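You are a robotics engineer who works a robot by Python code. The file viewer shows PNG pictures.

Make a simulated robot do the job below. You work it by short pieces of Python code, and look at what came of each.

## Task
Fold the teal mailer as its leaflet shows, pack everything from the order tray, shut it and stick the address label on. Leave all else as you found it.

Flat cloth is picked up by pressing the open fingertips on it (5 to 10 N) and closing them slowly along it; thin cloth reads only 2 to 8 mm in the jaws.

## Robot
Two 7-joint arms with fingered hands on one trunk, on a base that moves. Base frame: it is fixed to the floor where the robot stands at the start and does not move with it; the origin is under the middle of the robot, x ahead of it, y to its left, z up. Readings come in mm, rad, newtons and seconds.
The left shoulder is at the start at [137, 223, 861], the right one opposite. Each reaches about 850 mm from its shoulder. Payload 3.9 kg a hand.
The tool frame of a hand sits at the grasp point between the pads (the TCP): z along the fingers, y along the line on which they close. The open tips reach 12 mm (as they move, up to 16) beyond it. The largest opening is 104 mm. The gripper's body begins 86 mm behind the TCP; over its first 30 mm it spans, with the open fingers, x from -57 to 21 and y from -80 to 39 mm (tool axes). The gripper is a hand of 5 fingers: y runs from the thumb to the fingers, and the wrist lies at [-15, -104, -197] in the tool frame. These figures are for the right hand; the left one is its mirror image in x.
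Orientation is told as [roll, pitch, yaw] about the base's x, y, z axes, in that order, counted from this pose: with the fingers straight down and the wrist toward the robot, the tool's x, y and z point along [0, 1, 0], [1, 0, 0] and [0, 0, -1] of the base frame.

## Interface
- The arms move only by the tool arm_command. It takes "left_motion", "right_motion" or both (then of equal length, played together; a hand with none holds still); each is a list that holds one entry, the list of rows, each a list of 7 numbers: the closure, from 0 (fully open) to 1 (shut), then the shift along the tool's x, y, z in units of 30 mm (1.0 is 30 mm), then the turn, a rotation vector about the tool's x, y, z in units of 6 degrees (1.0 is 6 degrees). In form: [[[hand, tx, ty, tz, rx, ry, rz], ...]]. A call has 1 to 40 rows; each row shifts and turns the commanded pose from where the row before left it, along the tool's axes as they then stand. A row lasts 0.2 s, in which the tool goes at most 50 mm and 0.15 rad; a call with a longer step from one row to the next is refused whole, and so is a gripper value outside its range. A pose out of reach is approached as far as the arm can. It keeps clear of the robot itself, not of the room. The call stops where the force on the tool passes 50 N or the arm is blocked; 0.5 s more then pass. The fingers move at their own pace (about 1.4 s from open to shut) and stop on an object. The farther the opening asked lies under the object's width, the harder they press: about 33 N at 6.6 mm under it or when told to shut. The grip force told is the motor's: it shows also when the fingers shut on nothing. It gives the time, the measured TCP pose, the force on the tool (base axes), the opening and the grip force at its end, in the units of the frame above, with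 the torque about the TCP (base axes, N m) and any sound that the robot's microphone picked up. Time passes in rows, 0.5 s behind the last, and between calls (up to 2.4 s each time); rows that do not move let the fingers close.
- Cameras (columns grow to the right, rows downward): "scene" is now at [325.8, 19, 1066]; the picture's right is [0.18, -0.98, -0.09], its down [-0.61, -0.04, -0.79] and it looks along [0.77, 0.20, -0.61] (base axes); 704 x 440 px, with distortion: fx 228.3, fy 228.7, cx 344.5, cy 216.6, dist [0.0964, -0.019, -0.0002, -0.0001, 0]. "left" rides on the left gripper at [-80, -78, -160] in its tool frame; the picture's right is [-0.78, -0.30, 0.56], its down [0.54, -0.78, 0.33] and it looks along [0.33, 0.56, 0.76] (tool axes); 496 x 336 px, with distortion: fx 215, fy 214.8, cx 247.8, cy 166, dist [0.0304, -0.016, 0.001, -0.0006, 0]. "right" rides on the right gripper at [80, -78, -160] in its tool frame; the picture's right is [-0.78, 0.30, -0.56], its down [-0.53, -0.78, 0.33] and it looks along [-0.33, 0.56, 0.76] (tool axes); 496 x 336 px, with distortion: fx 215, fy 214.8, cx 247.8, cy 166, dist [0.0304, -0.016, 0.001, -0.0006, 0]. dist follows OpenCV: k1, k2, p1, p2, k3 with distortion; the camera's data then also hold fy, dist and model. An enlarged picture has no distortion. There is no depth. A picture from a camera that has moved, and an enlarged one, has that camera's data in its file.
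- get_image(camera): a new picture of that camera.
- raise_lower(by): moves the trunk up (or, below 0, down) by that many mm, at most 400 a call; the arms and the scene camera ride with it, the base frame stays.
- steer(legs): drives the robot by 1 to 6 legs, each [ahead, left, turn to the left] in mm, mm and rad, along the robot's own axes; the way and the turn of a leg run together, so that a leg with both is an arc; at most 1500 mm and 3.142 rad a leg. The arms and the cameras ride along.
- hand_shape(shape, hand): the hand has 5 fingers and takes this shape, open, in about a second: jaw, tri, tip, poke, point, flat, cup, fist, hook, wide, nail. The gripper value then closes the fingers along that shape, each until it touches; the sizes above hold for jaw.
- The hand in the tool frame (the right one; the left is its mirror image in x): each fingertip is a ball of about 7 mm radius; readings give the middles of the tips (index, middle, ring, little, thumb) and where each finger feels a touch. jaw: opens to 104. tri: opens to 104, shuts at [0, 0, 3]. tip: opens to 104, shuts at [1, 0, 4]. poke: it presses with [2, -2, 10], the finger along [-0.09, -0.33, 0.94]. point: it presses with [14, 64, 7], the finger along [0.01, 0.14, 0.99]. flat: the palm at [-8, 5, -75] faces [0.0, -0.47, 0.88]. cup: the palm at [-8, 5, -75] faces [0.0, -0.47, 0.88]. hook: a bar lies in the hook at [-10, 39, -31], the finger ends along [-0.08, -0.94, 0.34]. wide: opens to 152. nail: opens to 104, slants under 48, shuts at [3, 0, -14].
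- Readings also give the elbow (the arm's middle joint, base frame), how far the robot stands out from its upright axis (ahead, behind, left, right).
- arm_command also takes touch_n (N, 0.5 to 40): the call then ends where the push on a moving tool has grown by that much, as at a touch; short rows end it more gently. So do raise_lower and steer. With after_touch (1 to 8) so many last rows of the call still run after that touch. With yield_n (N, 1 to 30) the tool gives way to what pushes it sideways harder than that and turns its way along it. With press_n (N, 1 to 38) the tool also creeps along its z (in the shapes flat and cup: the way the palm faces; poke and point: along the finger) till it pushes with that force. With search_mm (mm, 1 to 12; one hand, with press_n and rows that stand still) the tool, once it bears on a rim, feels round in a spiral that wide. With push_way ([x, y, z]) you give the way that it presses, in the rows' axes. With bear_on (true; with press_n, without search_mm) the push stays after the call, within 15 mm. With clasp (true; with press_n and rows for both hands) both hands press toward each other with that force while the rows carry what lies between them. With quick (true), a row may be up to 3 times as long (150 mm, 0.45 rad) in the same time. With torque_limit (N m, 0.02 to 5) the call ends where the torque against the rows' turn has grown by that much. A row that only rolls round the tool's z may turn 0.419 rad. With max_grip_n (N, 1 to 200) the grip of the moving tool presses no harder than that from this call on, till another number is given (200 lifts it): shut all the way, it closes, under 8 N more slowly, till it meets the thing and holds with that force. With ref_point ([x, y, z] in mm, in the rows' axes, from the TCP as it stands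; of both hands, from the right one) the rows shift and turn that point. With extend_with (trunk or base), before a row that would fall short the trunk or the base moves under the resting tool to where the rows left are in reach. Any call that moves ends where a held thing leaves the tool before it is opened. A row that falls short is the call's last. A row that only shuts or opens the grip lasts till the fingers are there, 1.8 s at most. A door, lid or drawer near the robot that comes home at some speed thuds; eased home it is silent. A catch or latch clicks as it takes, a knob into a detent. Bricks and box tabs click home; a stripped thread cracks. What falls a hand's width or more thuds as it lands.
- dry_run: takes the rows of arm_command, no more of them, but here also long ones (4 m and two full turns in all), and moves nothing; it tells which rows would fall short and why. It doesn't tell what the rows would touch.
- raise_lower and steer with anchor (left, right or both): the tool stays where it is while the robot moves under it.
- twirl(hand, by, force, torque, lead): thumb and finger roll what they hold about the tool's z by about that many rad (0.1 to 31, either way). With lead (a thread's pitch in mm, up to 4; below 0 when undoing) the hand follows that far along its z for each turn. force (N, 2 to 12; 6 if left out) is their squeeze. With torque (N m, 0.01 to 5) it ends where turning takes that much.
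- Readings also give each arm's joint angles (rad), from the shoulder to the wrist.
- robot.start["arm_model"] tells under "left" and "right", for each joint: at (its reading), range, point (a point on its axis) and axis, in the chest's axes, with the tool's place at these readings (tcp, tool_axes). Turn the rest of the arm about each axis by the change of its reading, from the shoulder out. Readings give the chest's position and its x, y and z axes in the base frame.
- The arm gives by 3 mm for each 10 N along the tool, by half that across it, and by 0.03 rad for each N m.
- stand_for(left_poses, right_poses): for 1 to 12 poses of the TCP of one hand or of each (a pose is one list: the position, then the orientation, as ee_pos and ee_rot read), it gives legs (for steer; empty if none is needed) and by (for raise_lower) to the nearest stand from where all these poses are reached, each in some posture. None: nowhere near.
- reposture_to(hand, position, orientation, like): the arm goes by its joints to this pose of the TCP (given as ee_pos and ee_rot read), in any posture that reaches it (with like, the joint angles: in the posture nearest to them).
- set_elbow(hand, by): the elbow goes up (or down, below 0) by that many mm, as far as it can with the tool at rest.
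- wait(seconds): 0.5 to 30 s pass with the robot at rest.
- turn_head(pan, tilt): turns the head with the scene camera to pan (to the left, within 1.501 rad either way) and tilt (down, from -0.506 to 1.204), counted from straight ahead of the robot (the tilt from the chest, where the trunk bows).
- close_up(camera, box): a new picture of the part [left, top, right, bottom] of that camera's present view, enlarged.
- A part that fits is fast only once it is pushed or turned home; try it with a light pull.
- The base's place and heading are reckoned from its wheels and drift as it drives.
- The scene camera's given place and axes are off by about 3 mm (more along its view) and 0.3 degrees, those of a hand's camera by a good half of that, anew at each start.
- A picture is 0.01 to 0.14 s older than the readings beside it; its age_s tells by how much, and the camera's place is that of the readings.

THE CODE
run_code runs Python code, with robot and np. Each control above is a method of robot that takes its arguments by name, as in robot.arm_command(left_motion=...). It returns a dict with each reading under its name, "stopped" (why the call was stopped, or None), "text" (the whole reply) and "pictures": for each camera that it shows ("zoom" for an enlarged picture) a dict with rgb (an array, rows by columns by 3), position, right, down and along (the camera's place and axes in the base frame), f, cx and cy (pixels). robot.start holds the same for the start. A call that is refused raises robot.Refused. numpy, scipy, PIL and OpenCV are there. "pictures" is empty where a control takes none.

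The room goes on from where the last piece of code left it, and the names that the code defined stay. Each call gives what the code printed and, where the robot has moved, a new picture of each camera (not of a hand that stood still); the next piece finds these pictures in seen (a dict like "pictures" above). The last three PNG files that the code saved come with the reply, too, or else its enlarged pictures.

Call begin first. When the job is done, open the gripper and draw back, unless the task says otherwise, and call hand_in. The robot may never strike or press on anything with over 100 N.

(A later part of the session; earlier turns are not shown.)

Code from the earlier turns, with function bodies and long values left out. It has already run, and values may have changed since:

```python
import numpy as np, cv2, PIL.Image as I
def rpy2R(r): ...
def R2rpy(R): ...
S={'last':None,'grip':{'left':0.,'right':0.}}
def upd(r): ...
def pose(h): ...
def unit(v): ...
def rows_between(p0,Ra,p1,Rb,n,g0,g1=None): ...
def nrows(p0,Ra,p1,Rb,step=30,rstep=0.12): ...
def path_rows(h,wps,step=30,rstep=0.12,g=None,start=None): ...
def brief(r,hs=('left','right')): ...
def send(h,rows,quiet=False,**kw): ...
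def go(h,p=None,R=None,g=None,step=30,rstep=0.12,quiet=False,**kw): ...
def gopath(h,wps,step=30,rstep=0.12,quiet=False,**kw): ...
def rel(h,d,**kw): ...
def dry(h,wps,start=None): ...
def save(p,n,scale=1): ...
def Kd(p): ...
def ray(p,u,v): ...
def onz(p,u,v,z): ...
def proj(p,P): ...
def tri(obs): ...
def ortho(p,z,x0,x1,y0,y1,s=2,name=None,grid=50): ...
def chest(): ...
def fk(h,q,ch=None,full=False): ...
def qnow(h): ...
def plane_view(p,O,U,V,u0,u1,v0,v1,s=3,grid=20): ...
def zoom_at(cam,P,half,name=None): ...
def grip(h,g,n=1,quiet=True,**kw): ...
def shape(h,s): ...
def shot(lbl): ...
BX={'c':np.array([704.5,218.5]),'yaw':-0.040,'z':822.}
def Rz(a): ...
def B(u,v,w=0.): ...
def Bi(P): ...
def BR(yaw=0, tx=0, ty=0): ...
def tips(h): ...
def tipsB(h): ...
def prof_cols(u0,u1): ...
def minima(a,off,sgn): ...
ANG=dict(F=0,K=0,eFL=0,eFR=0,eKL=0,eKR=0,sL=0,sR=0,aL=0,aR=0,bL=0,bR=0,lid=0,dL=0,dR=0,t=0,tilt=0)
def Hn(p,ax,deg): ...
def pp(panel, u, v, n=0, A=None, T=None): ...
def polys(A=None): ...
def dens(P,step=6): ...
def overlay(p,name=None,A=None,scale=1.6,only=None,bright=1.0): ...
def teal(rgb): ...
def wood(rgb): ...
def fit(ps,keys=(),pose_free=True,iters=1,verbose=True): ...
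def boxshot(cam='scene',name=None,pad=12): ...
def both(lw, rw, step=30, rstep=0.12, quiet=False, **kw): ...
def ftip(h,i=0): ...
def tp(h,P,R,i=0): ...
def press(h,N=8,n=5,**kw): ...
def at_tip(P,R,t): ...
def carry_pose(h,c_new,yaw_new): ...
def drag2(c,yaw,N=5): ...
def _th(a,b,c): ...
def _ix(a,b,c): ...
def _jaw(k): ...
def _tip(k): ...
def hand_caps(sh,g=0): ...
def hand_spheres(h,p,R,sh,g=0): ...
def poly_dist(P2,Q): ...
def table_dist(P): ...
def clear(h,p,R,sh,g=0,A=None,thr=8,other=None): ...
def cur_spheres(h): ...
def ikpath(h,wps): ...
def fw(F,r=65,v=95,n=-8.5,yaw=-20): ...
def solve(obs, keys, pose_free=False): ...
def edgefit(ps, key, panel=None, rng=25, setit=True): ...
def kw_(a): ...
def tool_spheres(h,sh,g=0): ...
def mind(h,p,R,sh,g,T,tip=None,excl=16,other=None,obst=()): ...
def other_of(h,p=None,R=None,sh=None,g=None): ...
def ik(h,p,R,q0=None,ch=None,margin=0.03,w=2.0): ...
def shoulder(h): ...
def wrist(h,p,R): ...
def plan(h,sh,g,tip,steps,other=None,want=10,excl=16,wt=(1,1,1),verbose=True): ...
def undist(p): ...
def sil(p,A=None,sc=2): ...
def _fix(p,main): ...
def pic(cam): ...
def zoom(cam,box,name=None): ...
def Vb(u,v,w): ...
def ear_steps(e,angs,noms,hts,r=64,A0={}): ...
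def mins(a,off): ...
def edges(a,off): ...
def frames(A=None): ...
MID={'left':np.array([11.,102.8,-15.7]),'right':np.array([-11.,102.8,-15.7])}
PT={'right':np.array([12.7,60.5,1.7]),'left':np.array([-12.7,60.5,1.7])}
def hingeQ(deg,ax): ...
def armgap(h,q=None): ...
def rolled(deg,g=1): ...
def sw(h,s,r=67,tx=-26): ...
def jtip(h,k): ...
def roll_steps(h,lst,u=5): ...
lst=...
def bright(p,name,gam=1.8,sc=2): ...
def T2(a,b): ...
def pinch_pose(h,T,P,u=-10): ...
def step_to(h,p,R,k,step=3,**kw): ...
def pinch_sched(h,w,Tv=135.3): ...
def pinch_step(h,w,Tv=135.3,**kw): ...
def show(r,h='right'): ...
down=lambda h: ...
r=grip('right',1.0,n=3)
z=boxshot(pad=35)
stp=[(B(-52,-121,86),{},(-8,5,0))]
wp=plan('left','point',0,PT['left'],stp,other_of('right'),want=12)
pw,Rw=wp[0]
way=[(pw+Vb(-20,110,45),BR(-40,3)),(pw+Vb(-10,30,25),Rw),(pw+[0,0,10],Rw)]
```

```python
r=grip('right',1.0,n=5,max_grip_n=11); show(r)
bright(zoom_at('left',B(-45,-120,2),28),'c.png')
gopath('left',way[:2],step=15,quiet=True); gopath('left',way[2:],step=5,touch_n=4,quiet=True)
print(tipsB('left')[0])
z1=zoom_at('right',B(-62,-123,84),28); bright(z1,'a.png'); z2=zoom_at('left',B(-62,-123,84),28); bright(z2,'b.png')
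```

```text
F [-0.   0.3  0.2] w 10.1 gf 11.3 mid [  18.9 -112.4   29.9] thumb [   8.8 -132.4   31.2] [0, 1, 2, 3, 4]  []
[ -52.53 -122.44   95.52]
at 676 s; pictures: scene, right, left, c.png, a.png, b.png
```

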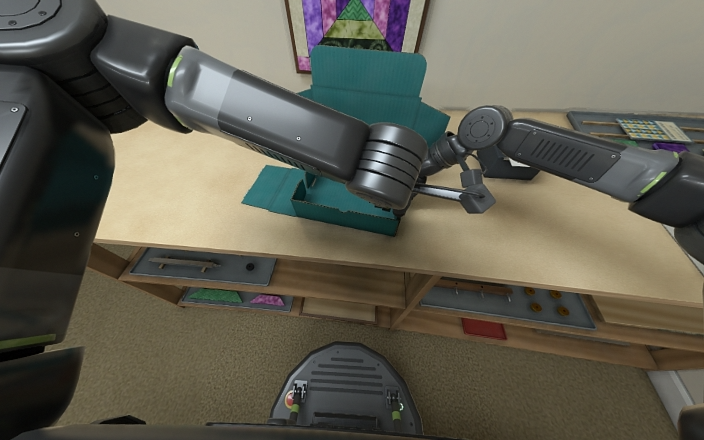

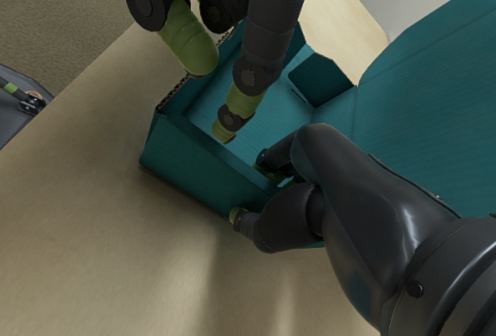

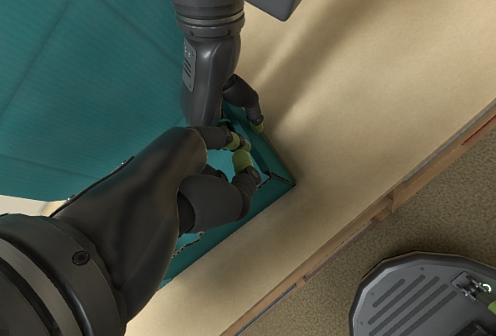

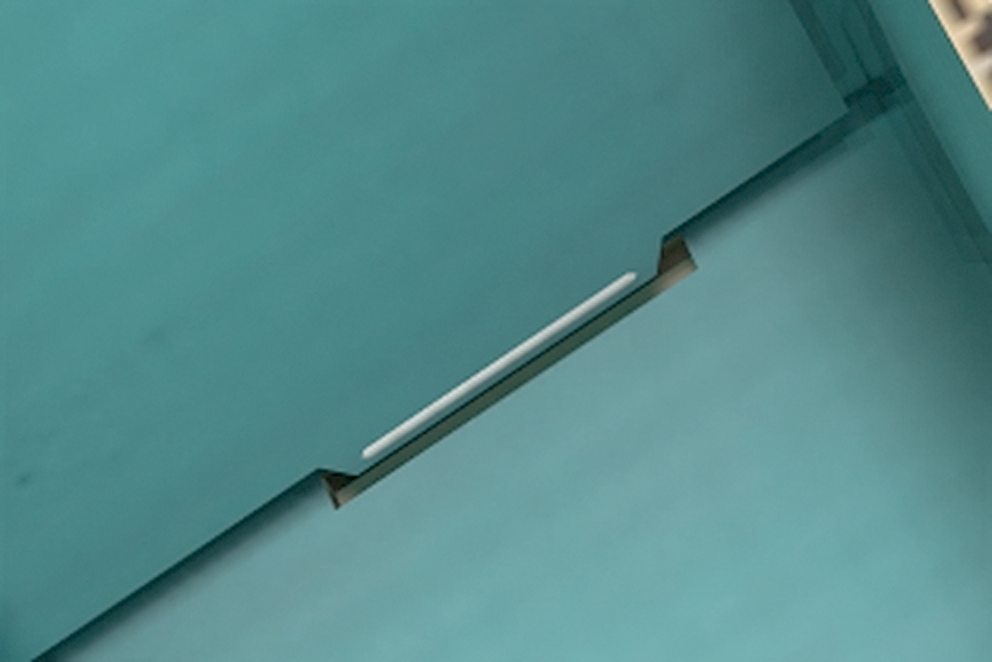

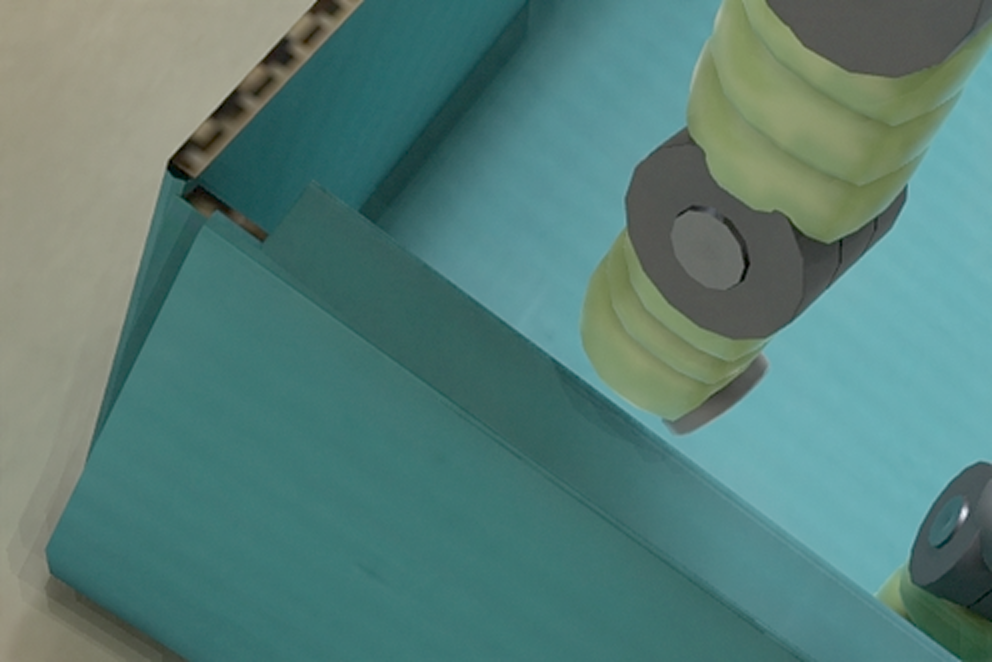

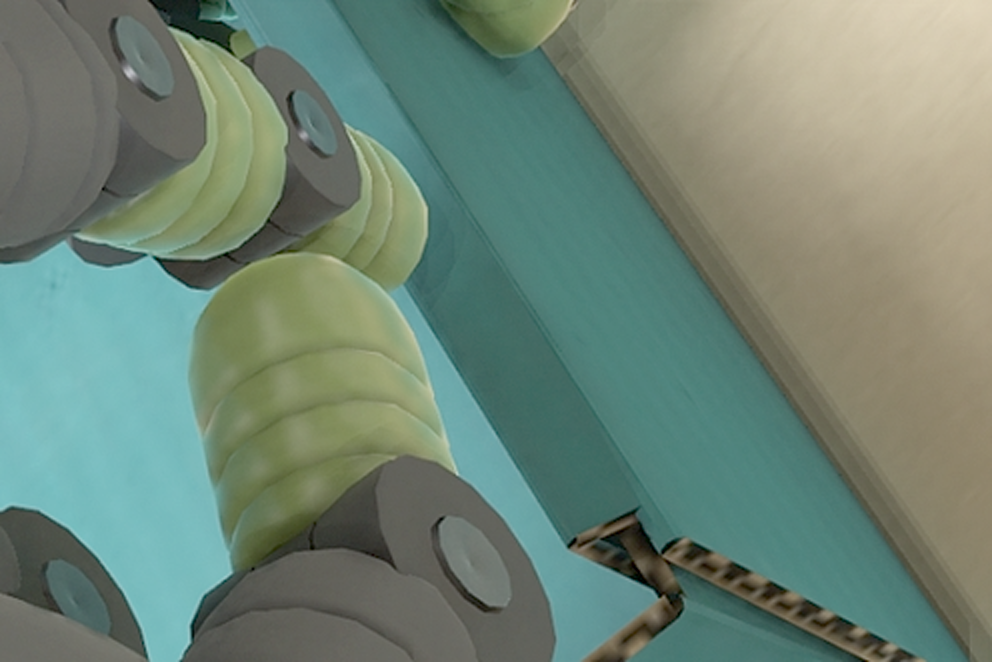

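```python
b_=T2((315,183),(572,545)); a_=T2((262,245),(637,512)); f_=T2((668,330),(366,226)); print(b_,a_,f_)
off=f_[0][1]-tipsB('left')[0][1]; vt=b_[0][1]-1.2-off; print('target reading v',vt)
def creep(h,vt,Nmax,dz=1.5,nmax=20):
    v0=None
    for i in range(nmax):
        t=tipsB(h)[0]; dv=np.clip(vt-t[1],-1.5,1.5)*0.7
        p,R=pose(h); r=send(h,rows_between(p,R,p+Vb(0,dv,-dz),R,2,0)+[[0]*7]*2,quiet=True)
        t=tipsB(h)[0]; F=Rz(-BX['yaw'])@r[h+'_mean force']; tc=(r.get(h+'_touch') or [None])[0]
        ex=[l for l in r['text'].split('\n') if 'click' in l or 'sound' in l]
        print(np.round(t,1),np.round(F,1),None if tc is None else np.round(np.array(tc)-ftip(h),1),ex)
        if F[2]>Nmax or ex or abs(t[1]-vt)>3.5 or t[2]<77: break
    return r
r=creep('left',vt,16)
z1=zoom_at('right',B(-62,-123,84),28); bright(z1,'a.png')
```

```text
(array([ -80. , -117.9,   80.5]), array([0.5, 0.5])) (array([ -80.3, -123.6,   77.7]), array([0.8, 0.8])) (array([ -52.2, -121.6,   95.5]), array([0.3, 0.3]))
target reading v -119.93984928133672
[ -51.9 -119.8   96.3] [ 0.2  0.2 -0.1] None []
[ -52.6 -120.6   92.9] [ 0.   0.2 -0.1] None []
[ -51.1 -121.4   91.5] [ 0.1 -0.6  0.2] None []
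[ -51.3 -119.6   90.8] [-0.3 -0.5  0.3] None []
[ -52.2 -120.3   89. ] [0.3 0.3 0. ] None []
[ -51.1 -118.4   88.8] [-0.1  0.3  0.3] None []
[ -48.2 -120.    86. ] [-0.7 -0.1  0.5] None []
[ -51.2 -120.7   85.7] [ 0.5 -0.1  0.8] [-1.   0.8  6.3] []
[ -50.3 -122.    84.7] [-0.7 -0.3  2.7] [0.5 2.1 4.7] []
[ -49.6 -119.5   85.9] [-0.3 -0.7  3.5] [-1.7  5.2  4.5] []
[ -50.2 -119.5   84.9] [-0.7 -1.5  6.1] [-0.7  4.7  4.3] []
[ -50.3 -119.4   84.6] [-1.9 -0.2 10. ] [0.1 5.1 5.6] []
[ -51.  -120.9   85.4] [-1.8  1.1 11.8] [0.6 6.1 5.7] []
[ -51.1 -120.7   85. ] [-3.2  1.2 13.9] [-0.4  6.5  5.2] []
[ -49.5 -121.4   84. ] [-3.5  1.3 13.5] [0.4 4.6 5.1] []
[ -49.4 -121.1   83.9] [-3.7  0.3 15.6] [0.2 4.9 5.5] []
[ -48.6 -119.8   83.3] [-4.6  0.3 17.8] [0.7 4.7 5. ] []
at 693 s; pictures: scene, left, a.png
```

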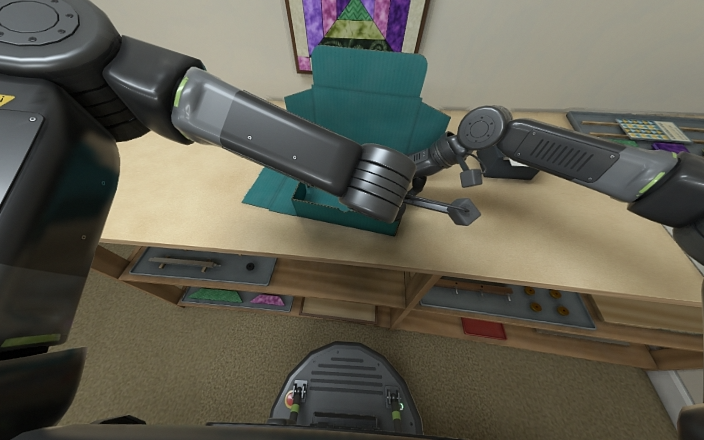

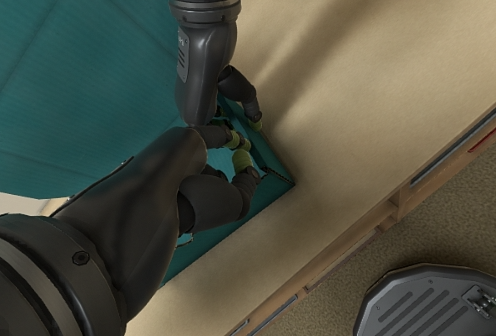

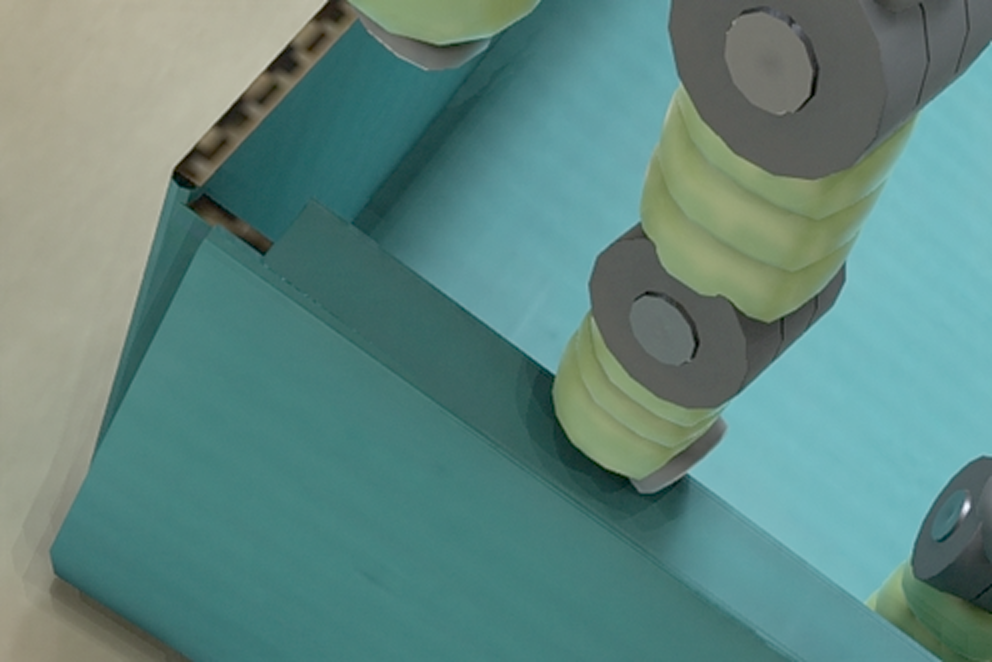

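```python
def creep(h,vt,Nmax,dz=1.5,nmax=20):
    F=np.zeros(3)
    for i in range(nmax):
        t=tipsB(h)[0]; dv=np.clip(vt-t[1],-1.5,1.5)*0.6; du=np.clip(F[0]*0.2,-1,1)
        p,R=pose(h); r=send(h,rows_between(p,R,p+Vb(du,dv,-dz),R,2,0)+[[0]*7]*2,quiet=True)
        t=tipsB(h)[0]; F=Rz(-BX['yaw'])@r[h+'_mean force']; tc=(r.get(h+'_touch') or [None])[0]
        ex=[l for l in r['text'].split('\n') if 'click' in l or 'sound' in l or 'hear' in l]
        print(np.round(t,1),np.round(F,1),None if tc is None else np.round(np.array(tc)-ftip(h),1),ex)
        if F[2]>Nmax or ex or abs(t[1]-vt)>3.5 or t[2]<77: break
    return r
r=creep('left',-120.3,31); print(r['text'][-400:])
z1=zoom_at('right',B(-62,-123,84),28); bright(z1,'a.png')
```

```text
[ -48.2 -120.1   84. ] [-4.4 -0.1 17.8] [0.6 6.6 4.9] []
[ -48.6 -120.9   82.4] [-4.1  0.3 19.6] [-0.4  4.4  4.9] ['heard: click, click']
 [484.1, -215.1, 1070.5]
left joints allow a turn about the tool's z of: [4.014, -1.92]
trunk travel left (down, up): [-226.0, 165.0]
robot x, y, heading: [189.2, 218.2, 0.022]
stands out: [562.0, 405.0, 332.0, 507.0]
chest position: [187.0, 218.3, 1108.3]
chest axes: [[0.9947, 0.0217, -0.1008], [-0.0218, 0.9998, 0.0006], [0.1008, 0.0016, 0.9949]]
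head pan, tilt: [0.051, 0.848]
heard: click, click
at 695 s; pictures: scene, a.png
```

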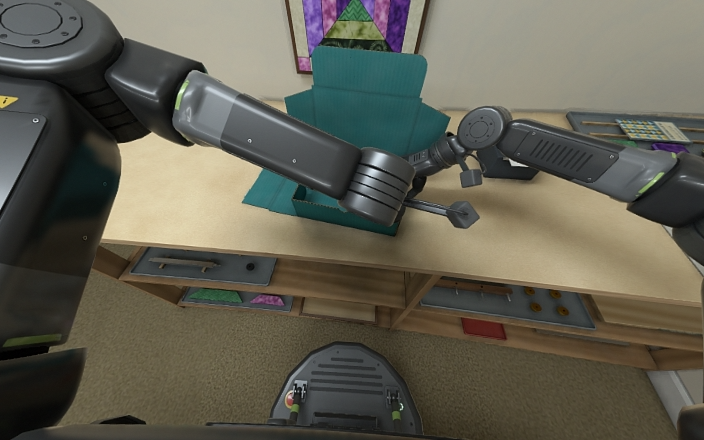

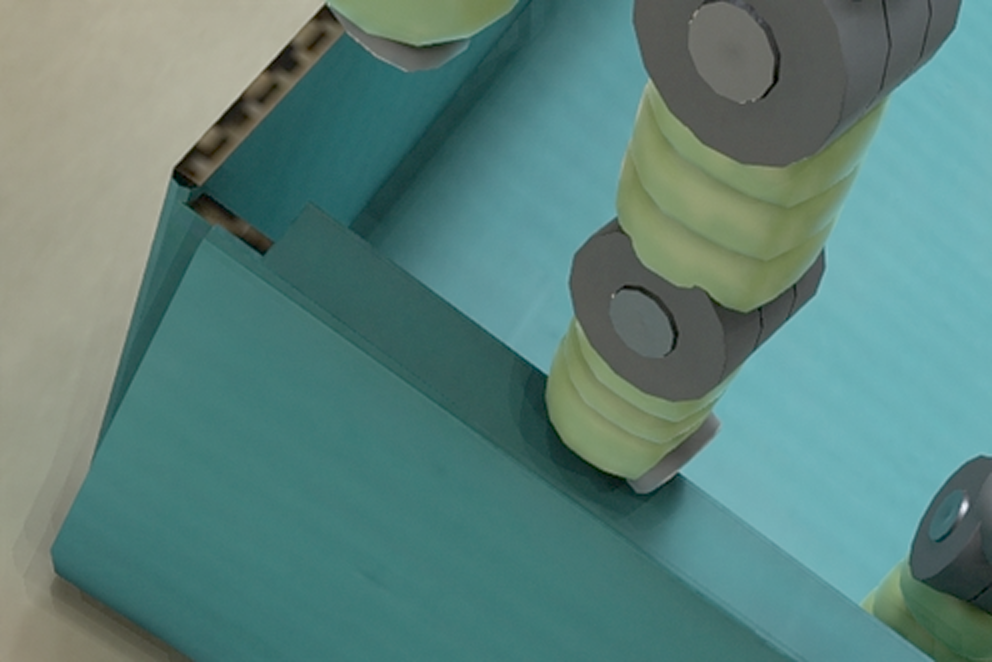

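```python
open('lib.py','a').write('''
def creep(h,vt,Nmax,dz=1.5,nmax=20):
    F=np.zeros(3)
    for i in range(nmax):
        t=tipsB(h)[0]; dv=np.clip(vt-t[1],-1.5,1.5)*0.6; du=np.clip(F[0]*0.2,-1,1)
        p,R=pose(h); r=send(h,rows_between(p,R,p+Vb(du,dv,-dz),R,2,0)+[[0]*7]*2,quiet=True)
        t=tipsB(h)[0]; F=Rz(-BX['yaw'])@r[h+'_mean force']; tc=(r.get(h+'_touch') or [None])[0]
        ex=[l for l in r['text'].split('\\n') if 'heard' in l]
        print(np.round(t,1),np.round(F,1),None if tc is None else np.round(np.array(tc)-ftip(h),1),ex)
        if F[2]>Nmax or ex or abs(t[1]-vt)>3.5 or t[2]<77: break
    return r
''')
rel('left',[0,0,35],step=4)
gopath('left',[way[0],(B(5,110,125),BR(-85,-5))],step=15,quiet=True)
r=grip('right',1-20/104,n=3,max_grip_n=200); show(r); r=grip('right',0.55,n=3); show(r)
rel('right',[0,0,85],step=10)
ANG.update(sR=90,aR=90,bR=90)
z=boxshot(pad=35); fit(z,['K']); edgefit(z,'F'); overlay(z,'a.png'); bright(zoom_at('left',B(0,-120,20),80),'b.png')
```

```text
left pos [574.5, 158.5, 930.4] rot [0.002, 0.091, -0.284] F [-0.4, 0.5, -0.1] T [-0.02, -0.01, 0.02] w 96.1 gf 0.0
  stopped: None | right_touch: [[6.0, 5.2, 2.9], [-11.2, 3.5, 2.3], [-26.7, 3.4, 0.0], -, [0.3, -5.4, 3.2]] ; left joints allow a turn about the tool's z of: [4.014, -1.92]
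F [ 0.4  0.5 -0.1] w 19.9 gf 0.1 mid [  19.  -106.5   28.2] thumb [   8.2 -142.9   28.6] []  []
F [-0.8 -0.7 -0.8] w 45.2 gf 0.1 mid [ 18.9 -94.1  28.1] thumb [   8.4 -155.3   28.3] []  []
right pos [686.9, 114.6, 940.4] rot [0.001, 0.005, 1.44] F [0.3, 0.0, -0.2] T [-0.01, -0.05, 0.02] w 45.3 gf 0.1
  stopped: None | right joints allow a turn about the tool's z of: [3.665, -2.443]
fit c [703.815 235.061] yaw -0.1874 {'K': 84.4} score 0.993
F 85.5 0.201
at 707 s; pictures: scene, right, left, a.png, b.png
```

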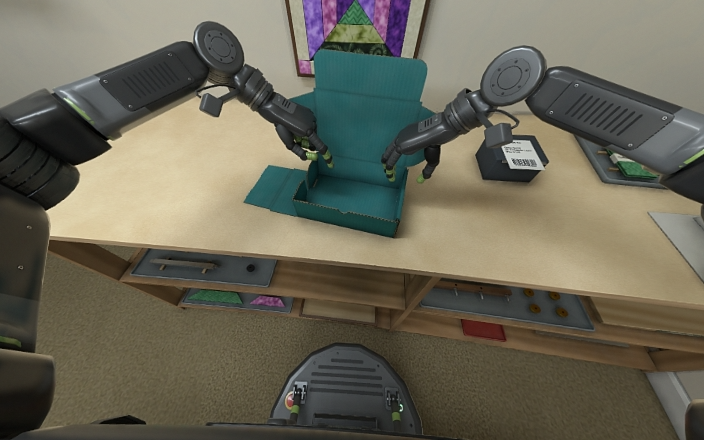

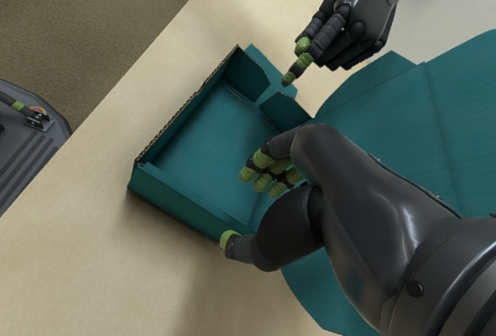

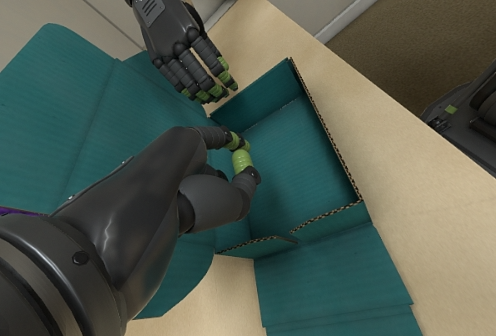

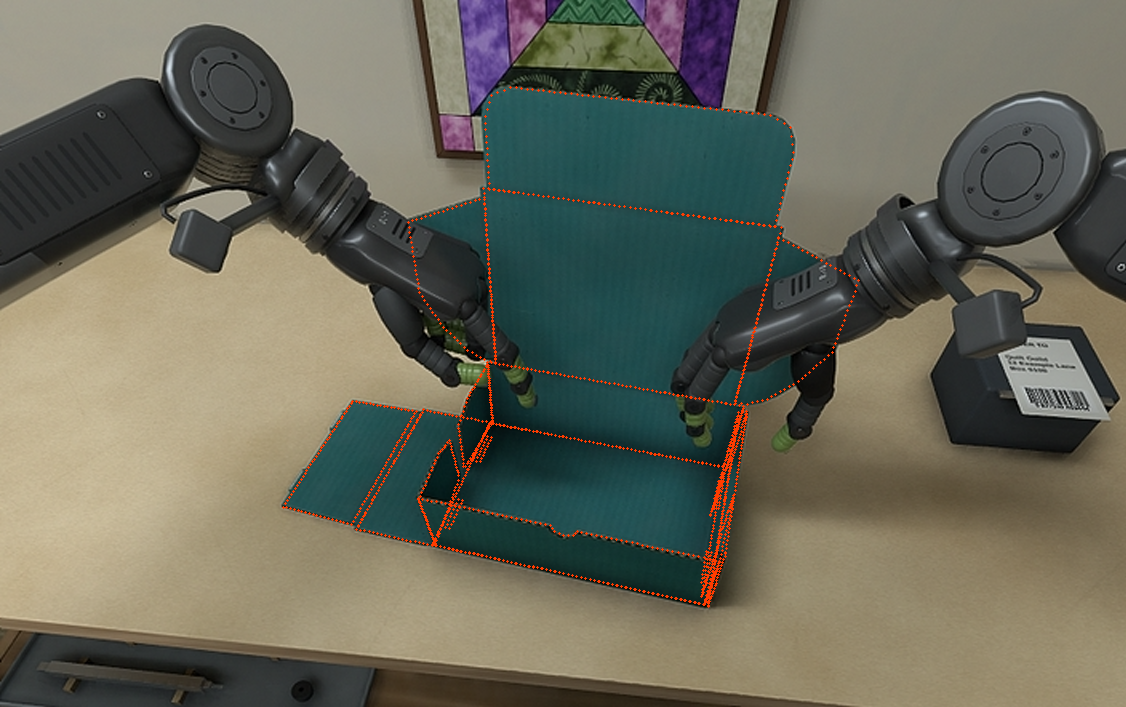

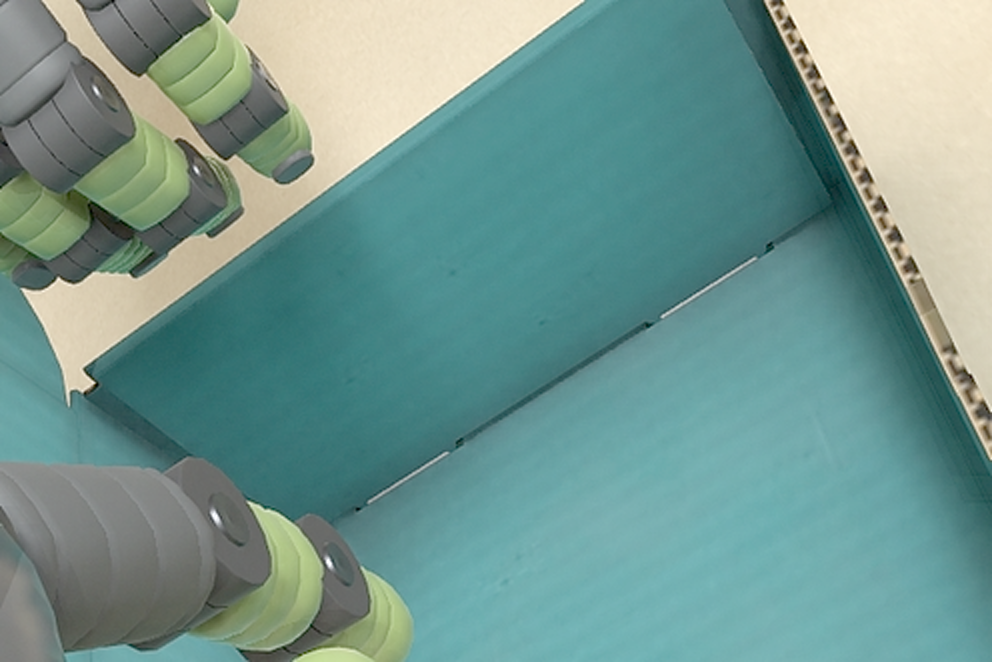

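```python
s=open('lib.py').read()
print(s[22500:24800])
z=boxshot(pad=20); overlay(z,'a.png',scale=1.5,bright=1.4)
save(pic('scene'),'b.png',1.6)
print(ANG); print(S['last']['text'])
```

```text
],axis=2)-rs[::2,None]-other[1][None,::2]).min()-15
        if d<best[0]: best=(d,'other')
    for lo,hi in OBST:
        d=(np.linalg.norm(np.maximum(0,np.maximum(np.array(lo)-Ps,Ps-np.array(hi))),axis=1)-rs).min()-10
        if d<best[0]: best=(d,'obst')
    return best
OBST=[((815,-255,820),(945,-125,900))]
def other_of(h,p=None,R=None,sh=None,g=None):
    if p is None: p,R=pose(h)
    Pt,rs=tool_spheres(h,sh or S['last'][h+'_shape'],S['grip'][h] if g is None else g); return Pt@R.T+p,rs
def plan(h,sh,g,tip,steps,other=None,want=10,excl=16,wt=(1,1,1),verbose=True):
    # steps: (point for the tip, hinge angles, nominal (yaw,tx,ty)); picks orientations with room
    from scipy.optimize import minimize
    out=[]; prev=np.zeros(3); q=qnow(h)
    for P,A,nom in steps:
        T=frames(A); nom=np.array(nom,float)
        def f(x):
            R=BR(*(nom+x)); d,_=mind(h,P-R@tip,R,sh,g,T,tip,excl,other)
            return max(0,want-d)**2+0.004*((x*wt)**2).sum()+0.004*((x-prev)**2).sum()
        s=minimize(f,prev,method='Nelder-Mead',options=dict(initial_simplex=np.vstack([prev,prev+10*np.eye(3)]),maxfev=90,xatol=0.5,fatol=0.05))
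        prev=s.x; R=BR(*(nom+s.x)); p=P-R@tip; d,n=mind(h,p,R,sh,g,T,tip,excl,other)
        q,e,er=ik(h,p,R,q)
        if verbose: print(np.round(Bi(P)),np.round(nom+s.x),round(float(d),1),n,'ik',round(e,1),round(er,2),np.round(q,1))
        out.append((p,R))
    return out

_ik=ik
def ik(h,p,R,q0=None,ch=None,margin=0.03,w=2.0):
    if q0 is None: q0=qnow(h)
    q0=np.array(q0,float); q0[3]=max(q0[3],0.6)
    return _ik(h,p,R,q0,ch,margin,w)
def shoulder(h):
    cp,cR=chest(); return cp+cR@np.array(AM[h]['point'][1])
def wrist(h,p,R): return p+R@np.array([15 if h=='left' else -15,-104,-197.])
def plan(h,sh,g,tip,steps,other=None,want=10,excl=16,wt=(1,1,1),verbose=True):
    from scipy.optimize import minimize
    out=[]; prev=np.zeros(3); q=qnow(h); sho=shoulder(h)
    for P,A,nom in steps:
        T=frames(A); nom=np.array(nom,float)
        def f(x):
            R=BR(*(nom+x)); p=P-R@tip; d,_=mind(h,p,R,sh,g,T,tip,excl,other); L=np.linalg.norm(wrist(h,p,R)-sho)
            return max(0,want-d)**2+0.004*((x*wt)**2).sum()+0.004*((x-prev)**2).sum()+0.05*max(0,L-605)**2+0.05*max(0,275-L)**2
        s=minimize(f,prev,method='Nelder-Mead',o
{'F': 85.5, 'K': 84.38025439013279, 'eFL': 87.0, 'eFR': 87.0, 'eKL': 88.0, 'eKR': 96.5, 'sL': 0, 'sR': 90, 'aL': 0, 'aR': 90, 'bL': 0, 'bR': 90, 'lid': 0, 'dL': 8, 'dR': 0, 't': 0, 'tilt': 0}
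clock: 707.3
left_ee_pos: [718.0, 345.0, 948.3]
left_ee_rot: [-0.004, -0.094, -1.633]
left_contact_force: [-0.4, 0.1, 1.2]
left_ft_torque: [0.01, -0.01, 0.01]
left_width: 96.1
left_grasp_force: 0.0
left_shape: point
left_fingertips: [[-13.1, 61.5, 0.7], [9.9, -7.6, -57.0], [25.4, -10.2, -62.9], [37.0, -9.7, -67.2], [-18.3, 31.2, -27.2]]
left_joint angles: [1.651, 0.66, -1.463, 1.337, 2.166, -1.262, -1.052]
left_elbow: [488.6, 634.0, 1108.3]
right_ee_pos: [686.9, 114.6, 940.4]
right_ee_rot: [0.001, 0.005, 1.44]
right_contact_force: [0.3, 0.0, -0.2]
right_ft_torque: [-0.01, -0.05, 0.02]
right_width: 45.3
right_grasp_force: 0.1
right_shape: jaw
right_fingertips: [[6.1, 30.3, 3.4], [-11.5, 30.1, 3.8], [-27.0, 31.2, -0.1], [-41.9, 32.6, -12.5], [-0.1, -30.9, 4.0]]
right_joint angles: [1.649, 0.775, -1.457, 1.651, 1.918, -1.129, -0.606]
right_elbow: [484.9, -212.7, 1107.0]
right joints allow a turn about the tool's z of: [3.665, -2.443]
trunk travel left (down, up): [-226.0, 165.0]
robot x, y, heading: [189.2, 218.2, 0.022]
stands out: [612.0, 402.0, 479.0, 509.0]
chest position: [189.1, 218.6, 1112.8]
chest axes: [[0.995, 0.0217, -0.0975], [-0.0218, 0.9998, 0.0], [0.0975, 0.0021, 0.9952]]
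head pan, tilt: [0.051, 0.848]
at 707 s; pictures: a.png, b.png
```

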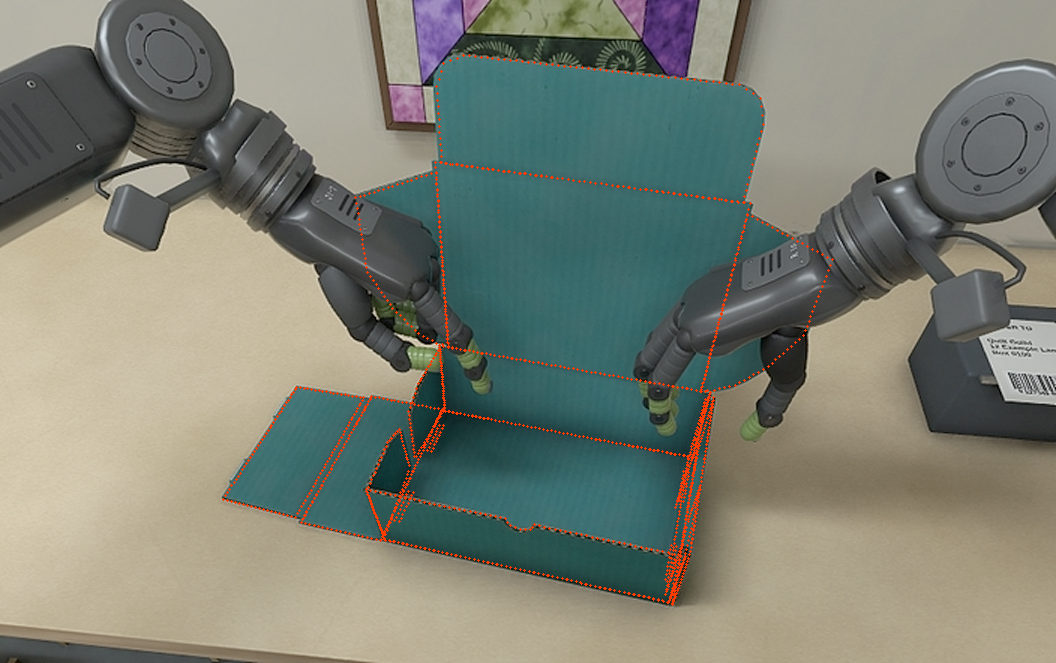

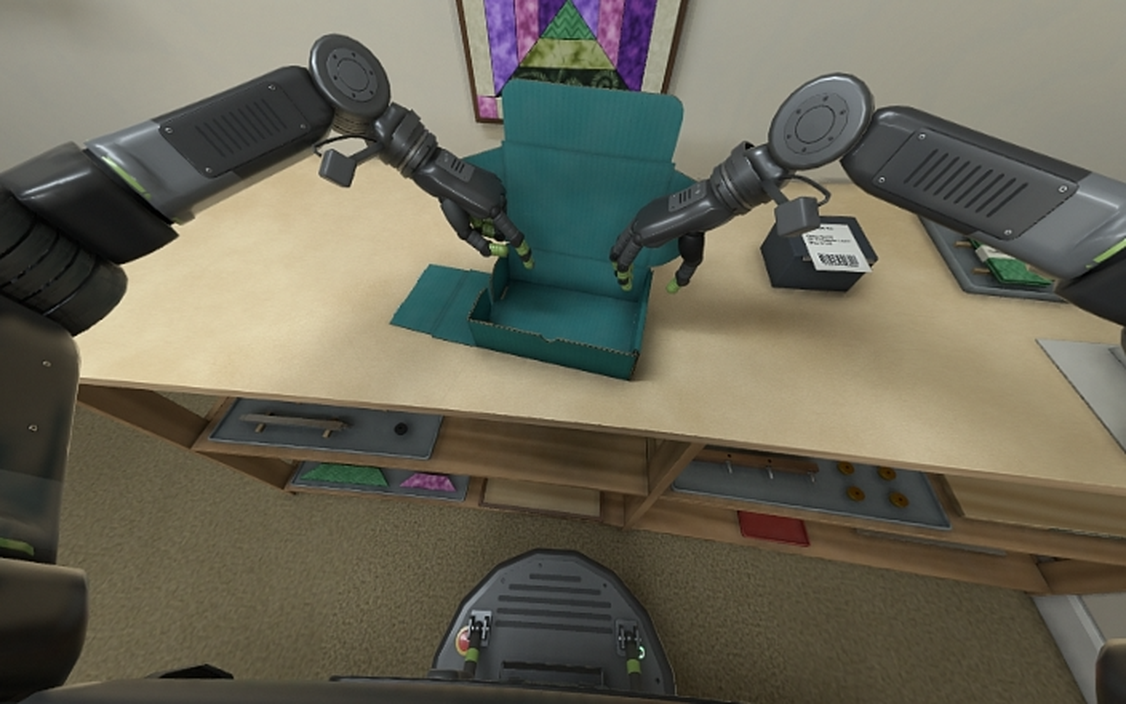

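```python
import dis
for s_ in (0,20,45,88):
    for h in ('right','left'):
        o=sw(h,s_)
        p,R=o[0],o[1]
        print(h,s_,len(o),np.round(Bi(p+R@MID[h]),1),np.round(Rz(-BX['yaw'])@R[:,2],2),np.round(Rz(-BX['yaw'])@R[:,1],2))
for h in ('right','left'):
    o=roll_steps(h,lst)
    for x in o: print(h,[np.round(Bi(x[0]),1), np.round(Rz(-BX['yaw'])@x[1][:,2],2)],x[2:])
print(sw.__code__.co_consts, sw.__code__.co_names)
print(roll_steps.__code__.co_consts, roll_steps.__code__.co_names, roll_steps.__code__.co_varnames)
```

```text
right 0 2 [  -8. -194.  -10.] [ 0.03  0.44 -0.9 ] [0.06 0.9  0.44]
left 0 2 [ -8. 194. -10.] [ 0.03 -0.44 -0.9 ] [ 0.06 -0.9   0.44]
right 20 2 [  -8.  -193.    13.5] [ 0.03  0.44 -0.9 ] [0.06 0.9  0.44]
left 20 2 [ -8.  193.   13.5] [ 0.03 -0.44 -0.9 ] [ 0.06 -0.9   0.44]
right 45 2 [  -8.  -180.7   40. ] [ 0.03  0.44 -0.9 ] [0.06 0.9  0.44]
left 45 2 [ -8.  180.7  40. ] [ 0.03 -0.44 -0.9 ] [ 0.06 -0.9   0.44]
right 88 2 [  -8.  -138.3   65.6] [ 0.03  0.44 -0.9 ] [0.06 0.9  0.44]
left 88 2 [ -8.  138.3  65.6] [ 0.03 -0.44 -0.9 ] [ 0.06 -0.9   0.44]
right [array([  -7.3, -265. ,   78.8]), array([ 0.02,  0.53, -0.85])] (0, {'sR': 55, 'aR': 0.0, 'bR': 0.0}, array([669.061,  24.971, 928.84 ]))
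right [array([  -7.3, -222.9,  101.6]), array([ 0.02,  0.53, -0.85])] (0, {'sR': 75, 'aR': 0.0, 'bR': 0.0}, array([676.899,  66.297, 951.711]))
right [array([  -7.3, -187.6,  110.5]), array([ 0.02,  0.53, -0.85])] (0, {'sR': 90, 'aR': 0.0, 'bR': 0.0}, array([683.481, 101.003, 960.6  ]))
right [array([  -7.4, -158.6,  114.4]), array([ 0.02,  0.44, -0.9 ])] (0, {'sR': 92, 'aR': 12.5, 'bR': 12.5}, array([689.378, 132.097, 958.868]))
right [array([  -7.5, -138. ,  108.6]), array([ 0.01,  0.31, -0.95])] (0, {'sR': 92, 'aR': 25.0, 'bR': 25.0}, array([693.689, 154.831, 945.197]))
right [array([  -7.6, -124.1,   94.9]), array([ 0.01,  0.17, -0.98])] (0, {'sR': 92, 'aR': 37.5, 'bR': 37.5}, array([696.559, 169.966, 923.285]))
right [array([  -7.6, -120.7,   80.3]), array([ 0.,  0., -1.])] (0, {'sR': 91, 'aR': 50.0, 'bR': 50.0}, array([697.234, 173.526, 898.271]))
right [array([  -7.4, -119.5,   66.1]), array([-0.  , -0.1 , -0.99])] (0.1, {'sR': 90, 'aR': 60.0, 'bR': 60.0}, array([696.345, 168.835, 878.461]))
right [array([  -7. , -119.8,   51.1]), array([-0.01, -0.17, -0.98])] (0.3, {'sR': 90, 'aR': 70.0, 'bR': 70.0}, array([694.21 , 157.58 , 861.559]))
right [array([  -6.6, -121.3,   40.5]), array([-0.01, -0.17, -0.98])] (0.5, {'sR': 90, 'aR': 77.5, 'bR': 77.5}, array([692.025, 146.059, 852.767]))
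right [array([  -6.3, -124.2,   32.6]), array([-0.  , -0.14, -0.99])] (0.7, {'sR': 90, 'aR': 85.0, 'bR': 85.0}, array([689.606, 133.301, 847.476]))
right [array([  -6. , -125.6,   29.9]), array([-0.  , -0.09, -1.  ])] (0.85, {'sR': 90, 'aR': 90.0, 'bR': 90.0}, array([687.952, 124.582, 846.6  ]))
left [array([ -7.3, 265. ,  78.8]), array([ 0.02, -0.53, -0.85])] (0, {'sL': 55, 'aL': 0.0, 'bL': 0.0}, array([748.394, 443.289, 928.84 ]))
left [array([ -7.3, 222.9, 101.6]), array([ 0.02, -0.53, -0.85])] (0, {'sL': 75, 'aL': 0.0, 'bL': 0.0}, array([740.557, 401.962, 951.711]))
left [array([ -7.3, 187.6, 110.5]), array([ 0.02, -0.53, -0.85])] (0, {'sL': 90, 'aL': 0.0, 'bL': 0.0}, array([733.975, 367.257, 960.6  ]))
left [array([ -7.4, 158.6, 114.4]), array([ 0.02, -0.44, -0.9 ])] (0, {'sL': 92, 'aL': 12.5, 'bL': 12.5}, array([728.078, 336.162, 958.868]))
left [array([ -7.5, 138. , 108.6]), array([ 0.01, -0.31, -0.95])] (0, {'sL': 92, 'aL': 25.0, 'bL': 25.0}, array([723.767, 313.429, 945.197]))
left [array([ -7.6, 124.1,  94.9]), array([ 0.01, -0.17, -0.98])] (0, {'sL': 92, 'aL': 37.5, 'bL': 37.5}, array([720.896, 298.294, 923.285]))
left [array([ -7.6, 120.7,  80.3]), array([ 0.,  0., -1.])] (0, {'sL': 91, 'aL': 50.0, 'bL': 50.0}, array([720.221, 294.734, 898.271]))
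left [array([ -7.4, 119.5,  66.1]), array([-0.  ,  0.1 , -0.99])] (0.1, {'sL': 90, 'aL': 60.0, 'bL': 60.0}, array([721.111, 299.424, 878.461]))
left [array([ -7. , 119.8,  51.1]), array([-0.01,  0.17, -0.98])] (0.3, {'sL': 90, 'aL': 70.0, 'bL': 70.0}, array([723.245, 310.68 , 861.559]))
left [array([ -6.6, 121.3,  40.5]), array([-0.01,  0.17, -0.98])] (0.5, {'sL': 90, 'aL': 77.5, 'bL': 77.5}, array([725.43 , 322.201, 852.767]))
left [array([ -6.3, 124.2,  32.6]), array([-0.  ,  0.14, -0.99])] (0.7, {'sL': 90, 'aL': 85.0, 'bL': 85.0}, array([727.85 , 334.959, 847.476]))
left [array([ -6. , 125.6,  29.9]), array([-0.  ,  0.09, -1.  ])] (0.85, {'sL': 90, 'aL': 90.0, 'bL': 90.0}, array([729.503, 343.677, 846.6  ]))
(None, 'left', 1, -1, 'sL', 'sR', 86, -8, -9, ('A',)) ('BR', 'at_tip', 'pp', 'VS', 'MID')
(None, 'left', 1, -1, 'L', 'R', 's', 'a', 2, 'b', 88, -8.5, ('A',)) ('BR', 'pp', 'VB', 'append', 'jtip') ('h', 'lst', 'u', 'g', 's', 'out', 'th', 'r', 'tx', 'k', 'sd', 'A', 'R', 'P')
at 707 s; pictures: none, as the robot has not moved
```

```python
Rl=BR(-82,-21)
go('left',B(-20,380,130),Rl,quiet=True)
shape('left','flat')
z=boxshot(pad=15); fit(z,[])
r=go('right',B(0,-123.5,48),BR(90,0),step=12,touch_n=5,quiet=True); show(r)
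r=grip('right',0.78,3); show(r)
r=grip('right',1,4,max_grip_n=14); show(r)
r=rel('right',[0,0,1.5],quiet=True)
c_new=np.array([695.,228.]); yaw_new=0.02
p,R=carry_pose('right',c_new,yaw_new)
print(ikpath('right',[(p,R)]))
r=go('right',p,R,step=4,rstep=0.02,quiet=True); BX['c']=c_new; BX['yaw']=yaw_new; show(r)
z=boxshot(pad=15); fit(z,[]); overlay(z,'a.png',scale=1.5,bright=1.4)
```

```text
fit c [703.027 234.94 ] yaw -0.1897 {} score 0.993
F [0.4 0.1 0. ] w 45.3 gf 0.2 mid [ 12.  -93.9  43.5] thumb [   0.7 -155.    43.3] []  []
F [-0.1 -0.2  0.5] w 21.9 gf 0.1 mid [  11.5 -106.4   43.4] thumb [   0.8 -143.8   44.2] []  []
F [-0.6  0.3 -0.5] w 7.6 gf 13.6 mid [  10.7 -115.5   45.1] thumb [  -1.7 -134.1   46.6] [0, 1, 2, 4]  []
[(array([ 1.52,  0.74, -1.47,  1.52,  1.96, -1.13, -0.91]), np.float64(0.0), np.float64(0.0))]
F [-0.  -0.4  0.1] w 6.7 gf 14.0 mid [  12.9 -116.4   44.8] thumb [   0.8 -133.2   45.8] [0, 1, 2, 4]  []
fit c [724.234 224.633] yaw -0.1824 {} score 0.99
at 721 s; pictures: scene, right, left, a.png
```

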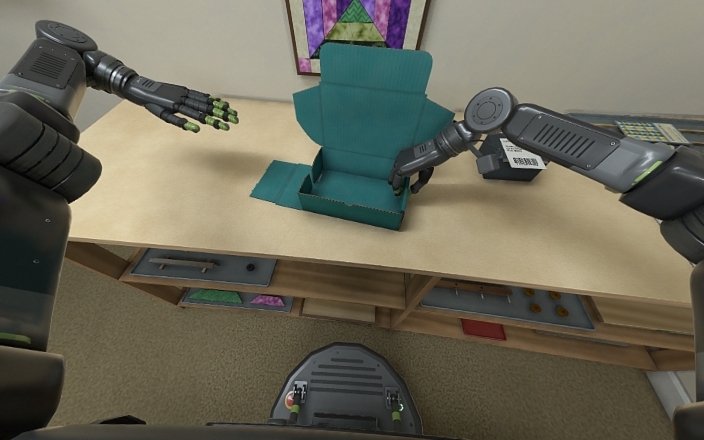

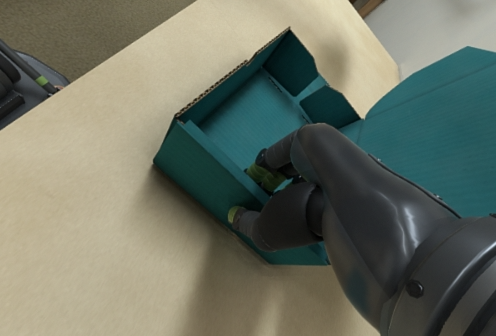

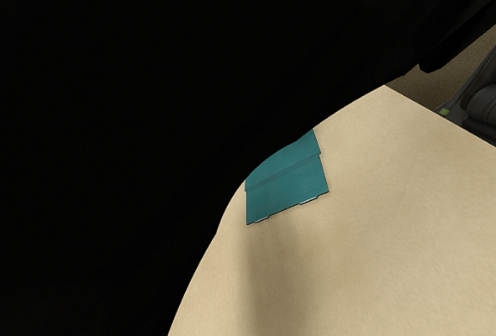

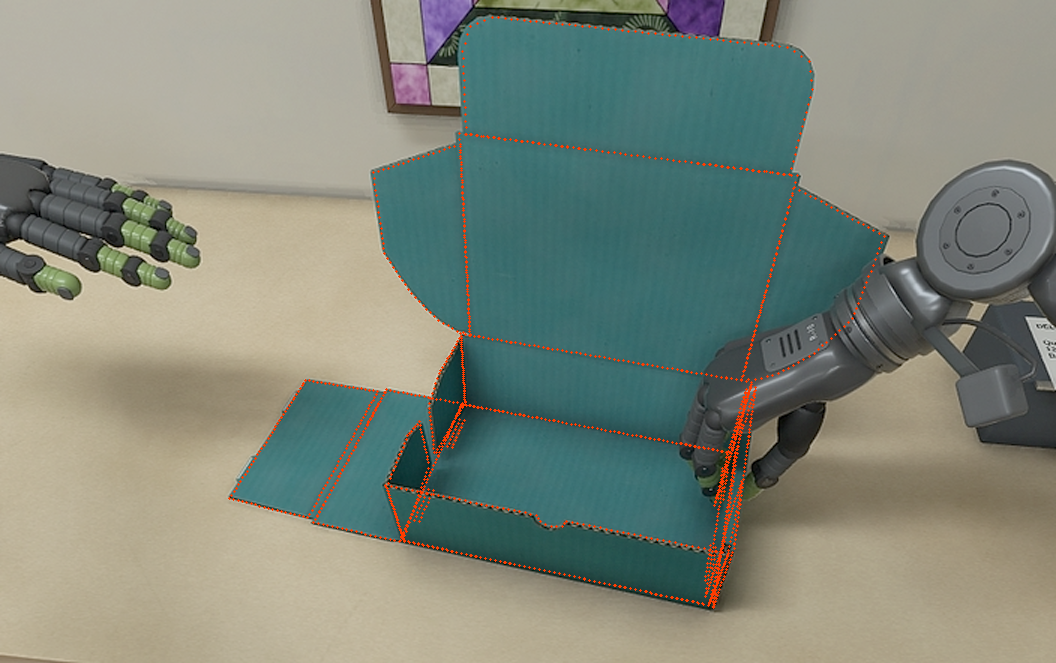

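```python
show(S['last'])
c_new=np.array([692.,230.]); yaw_new=0.02
p,R=carry_pose('right',c_new,yaw_new)
print(ikpath('right',[(p,R)]))
r=go('right',p,R,step=4,rstep=0.02,quiet=True); BX['c']=c_new; BX['yaw']=yaw_new
z=boxshot(pad=25); fit(z,[]); show(r); overlay(z,'a.png',scale=1.5,bright=1.4)
```

```text
F [ 0.1 -0.4  0.1] w 6.7 gf 14.0 mid [   6.7 -113.4   44.8] thumb [  -1.8 -132.4   45.8] [0, 1, 2, 4]  []
[(array([ 1.51,  0.69, -1.45,  1.44,  2.02, -1.26, -1.11]), np.float64(0.0), np.float64(0.0))]
fit c [691.07  229.555] yaw 0.0307 {} score 0.99
F [-0.5  0.9 -1.3] w 5.9 gf 13.6 mid [   6.6 -113.6   45.6] thumb [  -1.1 -133.5   46.5] [0, 1, 2, 4]  []
at 724 s; pictures: scene, right, a.png
```

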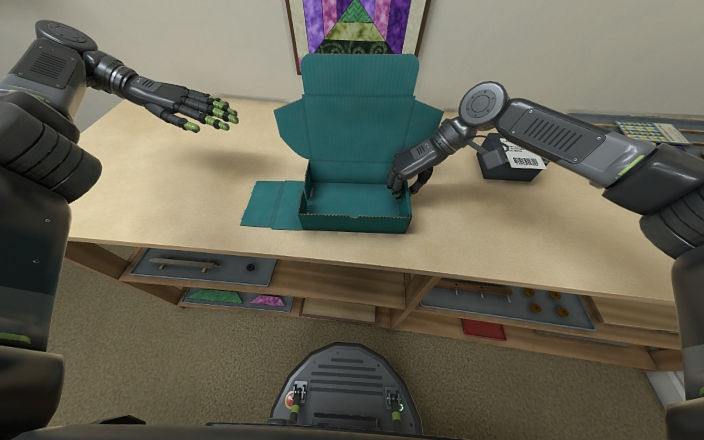

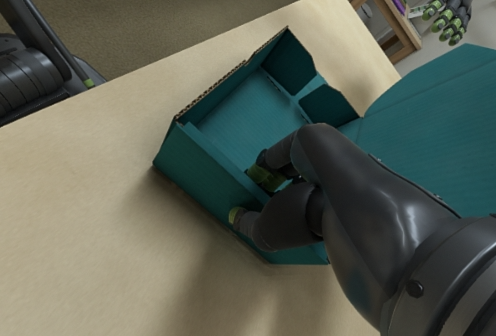

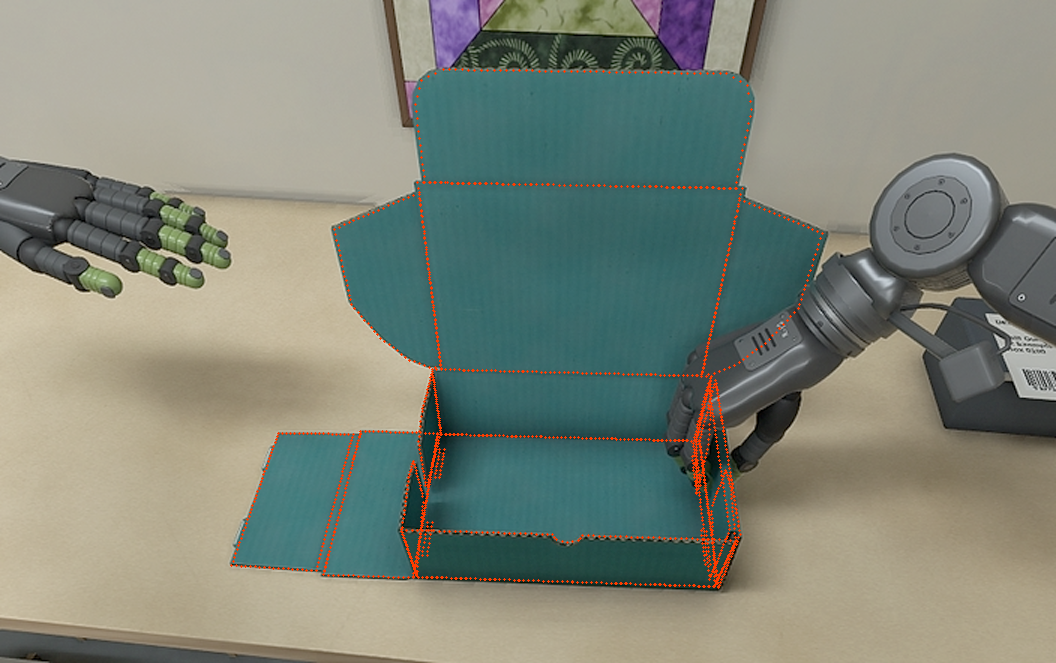

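```python
Pg,Rg=pose('right')
def rollR(deg,dz=0):
    Q=hingeQ(deg,(1,0,0)); O=B(0,-128,-2); return O+Q@(Pg-O)+np.array([0,0,dz]),Q@Rg
print(ikpath('right',[rollR(10),rollR(20)]))
print(ikpath('left',[(at_tip(B(-10,v,w),BR(-84,-21),MID['left']),BR(-84,-21)) for v,w in ((320,60),(320,12),(230,12))]))
r=gopath('right',[rollR(d,-0.5) for d in (3,6,9,12,15)],step=4,rstep=0.03,quiet=True); show(r)
z=zoom_at('scene',B(0,80,60),230,'a.png')
```

```text
[(array([ 1.42,  0.75, -1.36,  1.42,  2.14, -1.23, -1.25]), np.float64(0.0), np.float64(0.0)), (array([ 1.31,  0.79, -1.27,  1.37,  2.28, -1.23, -1.42]), np.float64(0.0), np.float64(0.0))]
[(array([ 1.27,  1.15, -1.4 ,  1.02,  2.56, -1.47, -1.8 ]), np.float64(0.0), np.float64(0.0)), (array([ 1.19,  1.09, -1.41,  0.92,  2.58, -1.45, -1.9 ]), np.float64(0.0), np.float64(0.0)), (array([ 1.18,  1.11, -1.43,  1.26,  2.55, -1.17, -1.74]), np.float64(0.0), np.float64(0.0))]
F [-0.2 -1.1 -0.6] w 5.8 gf 14.2 mid [   6.  -124.7   46.3] thumb [  -1.4 -144.8   42.8] [0, 1, 2, 3, 4]  []
at 726 s; pictures: scene, right, a.png
```

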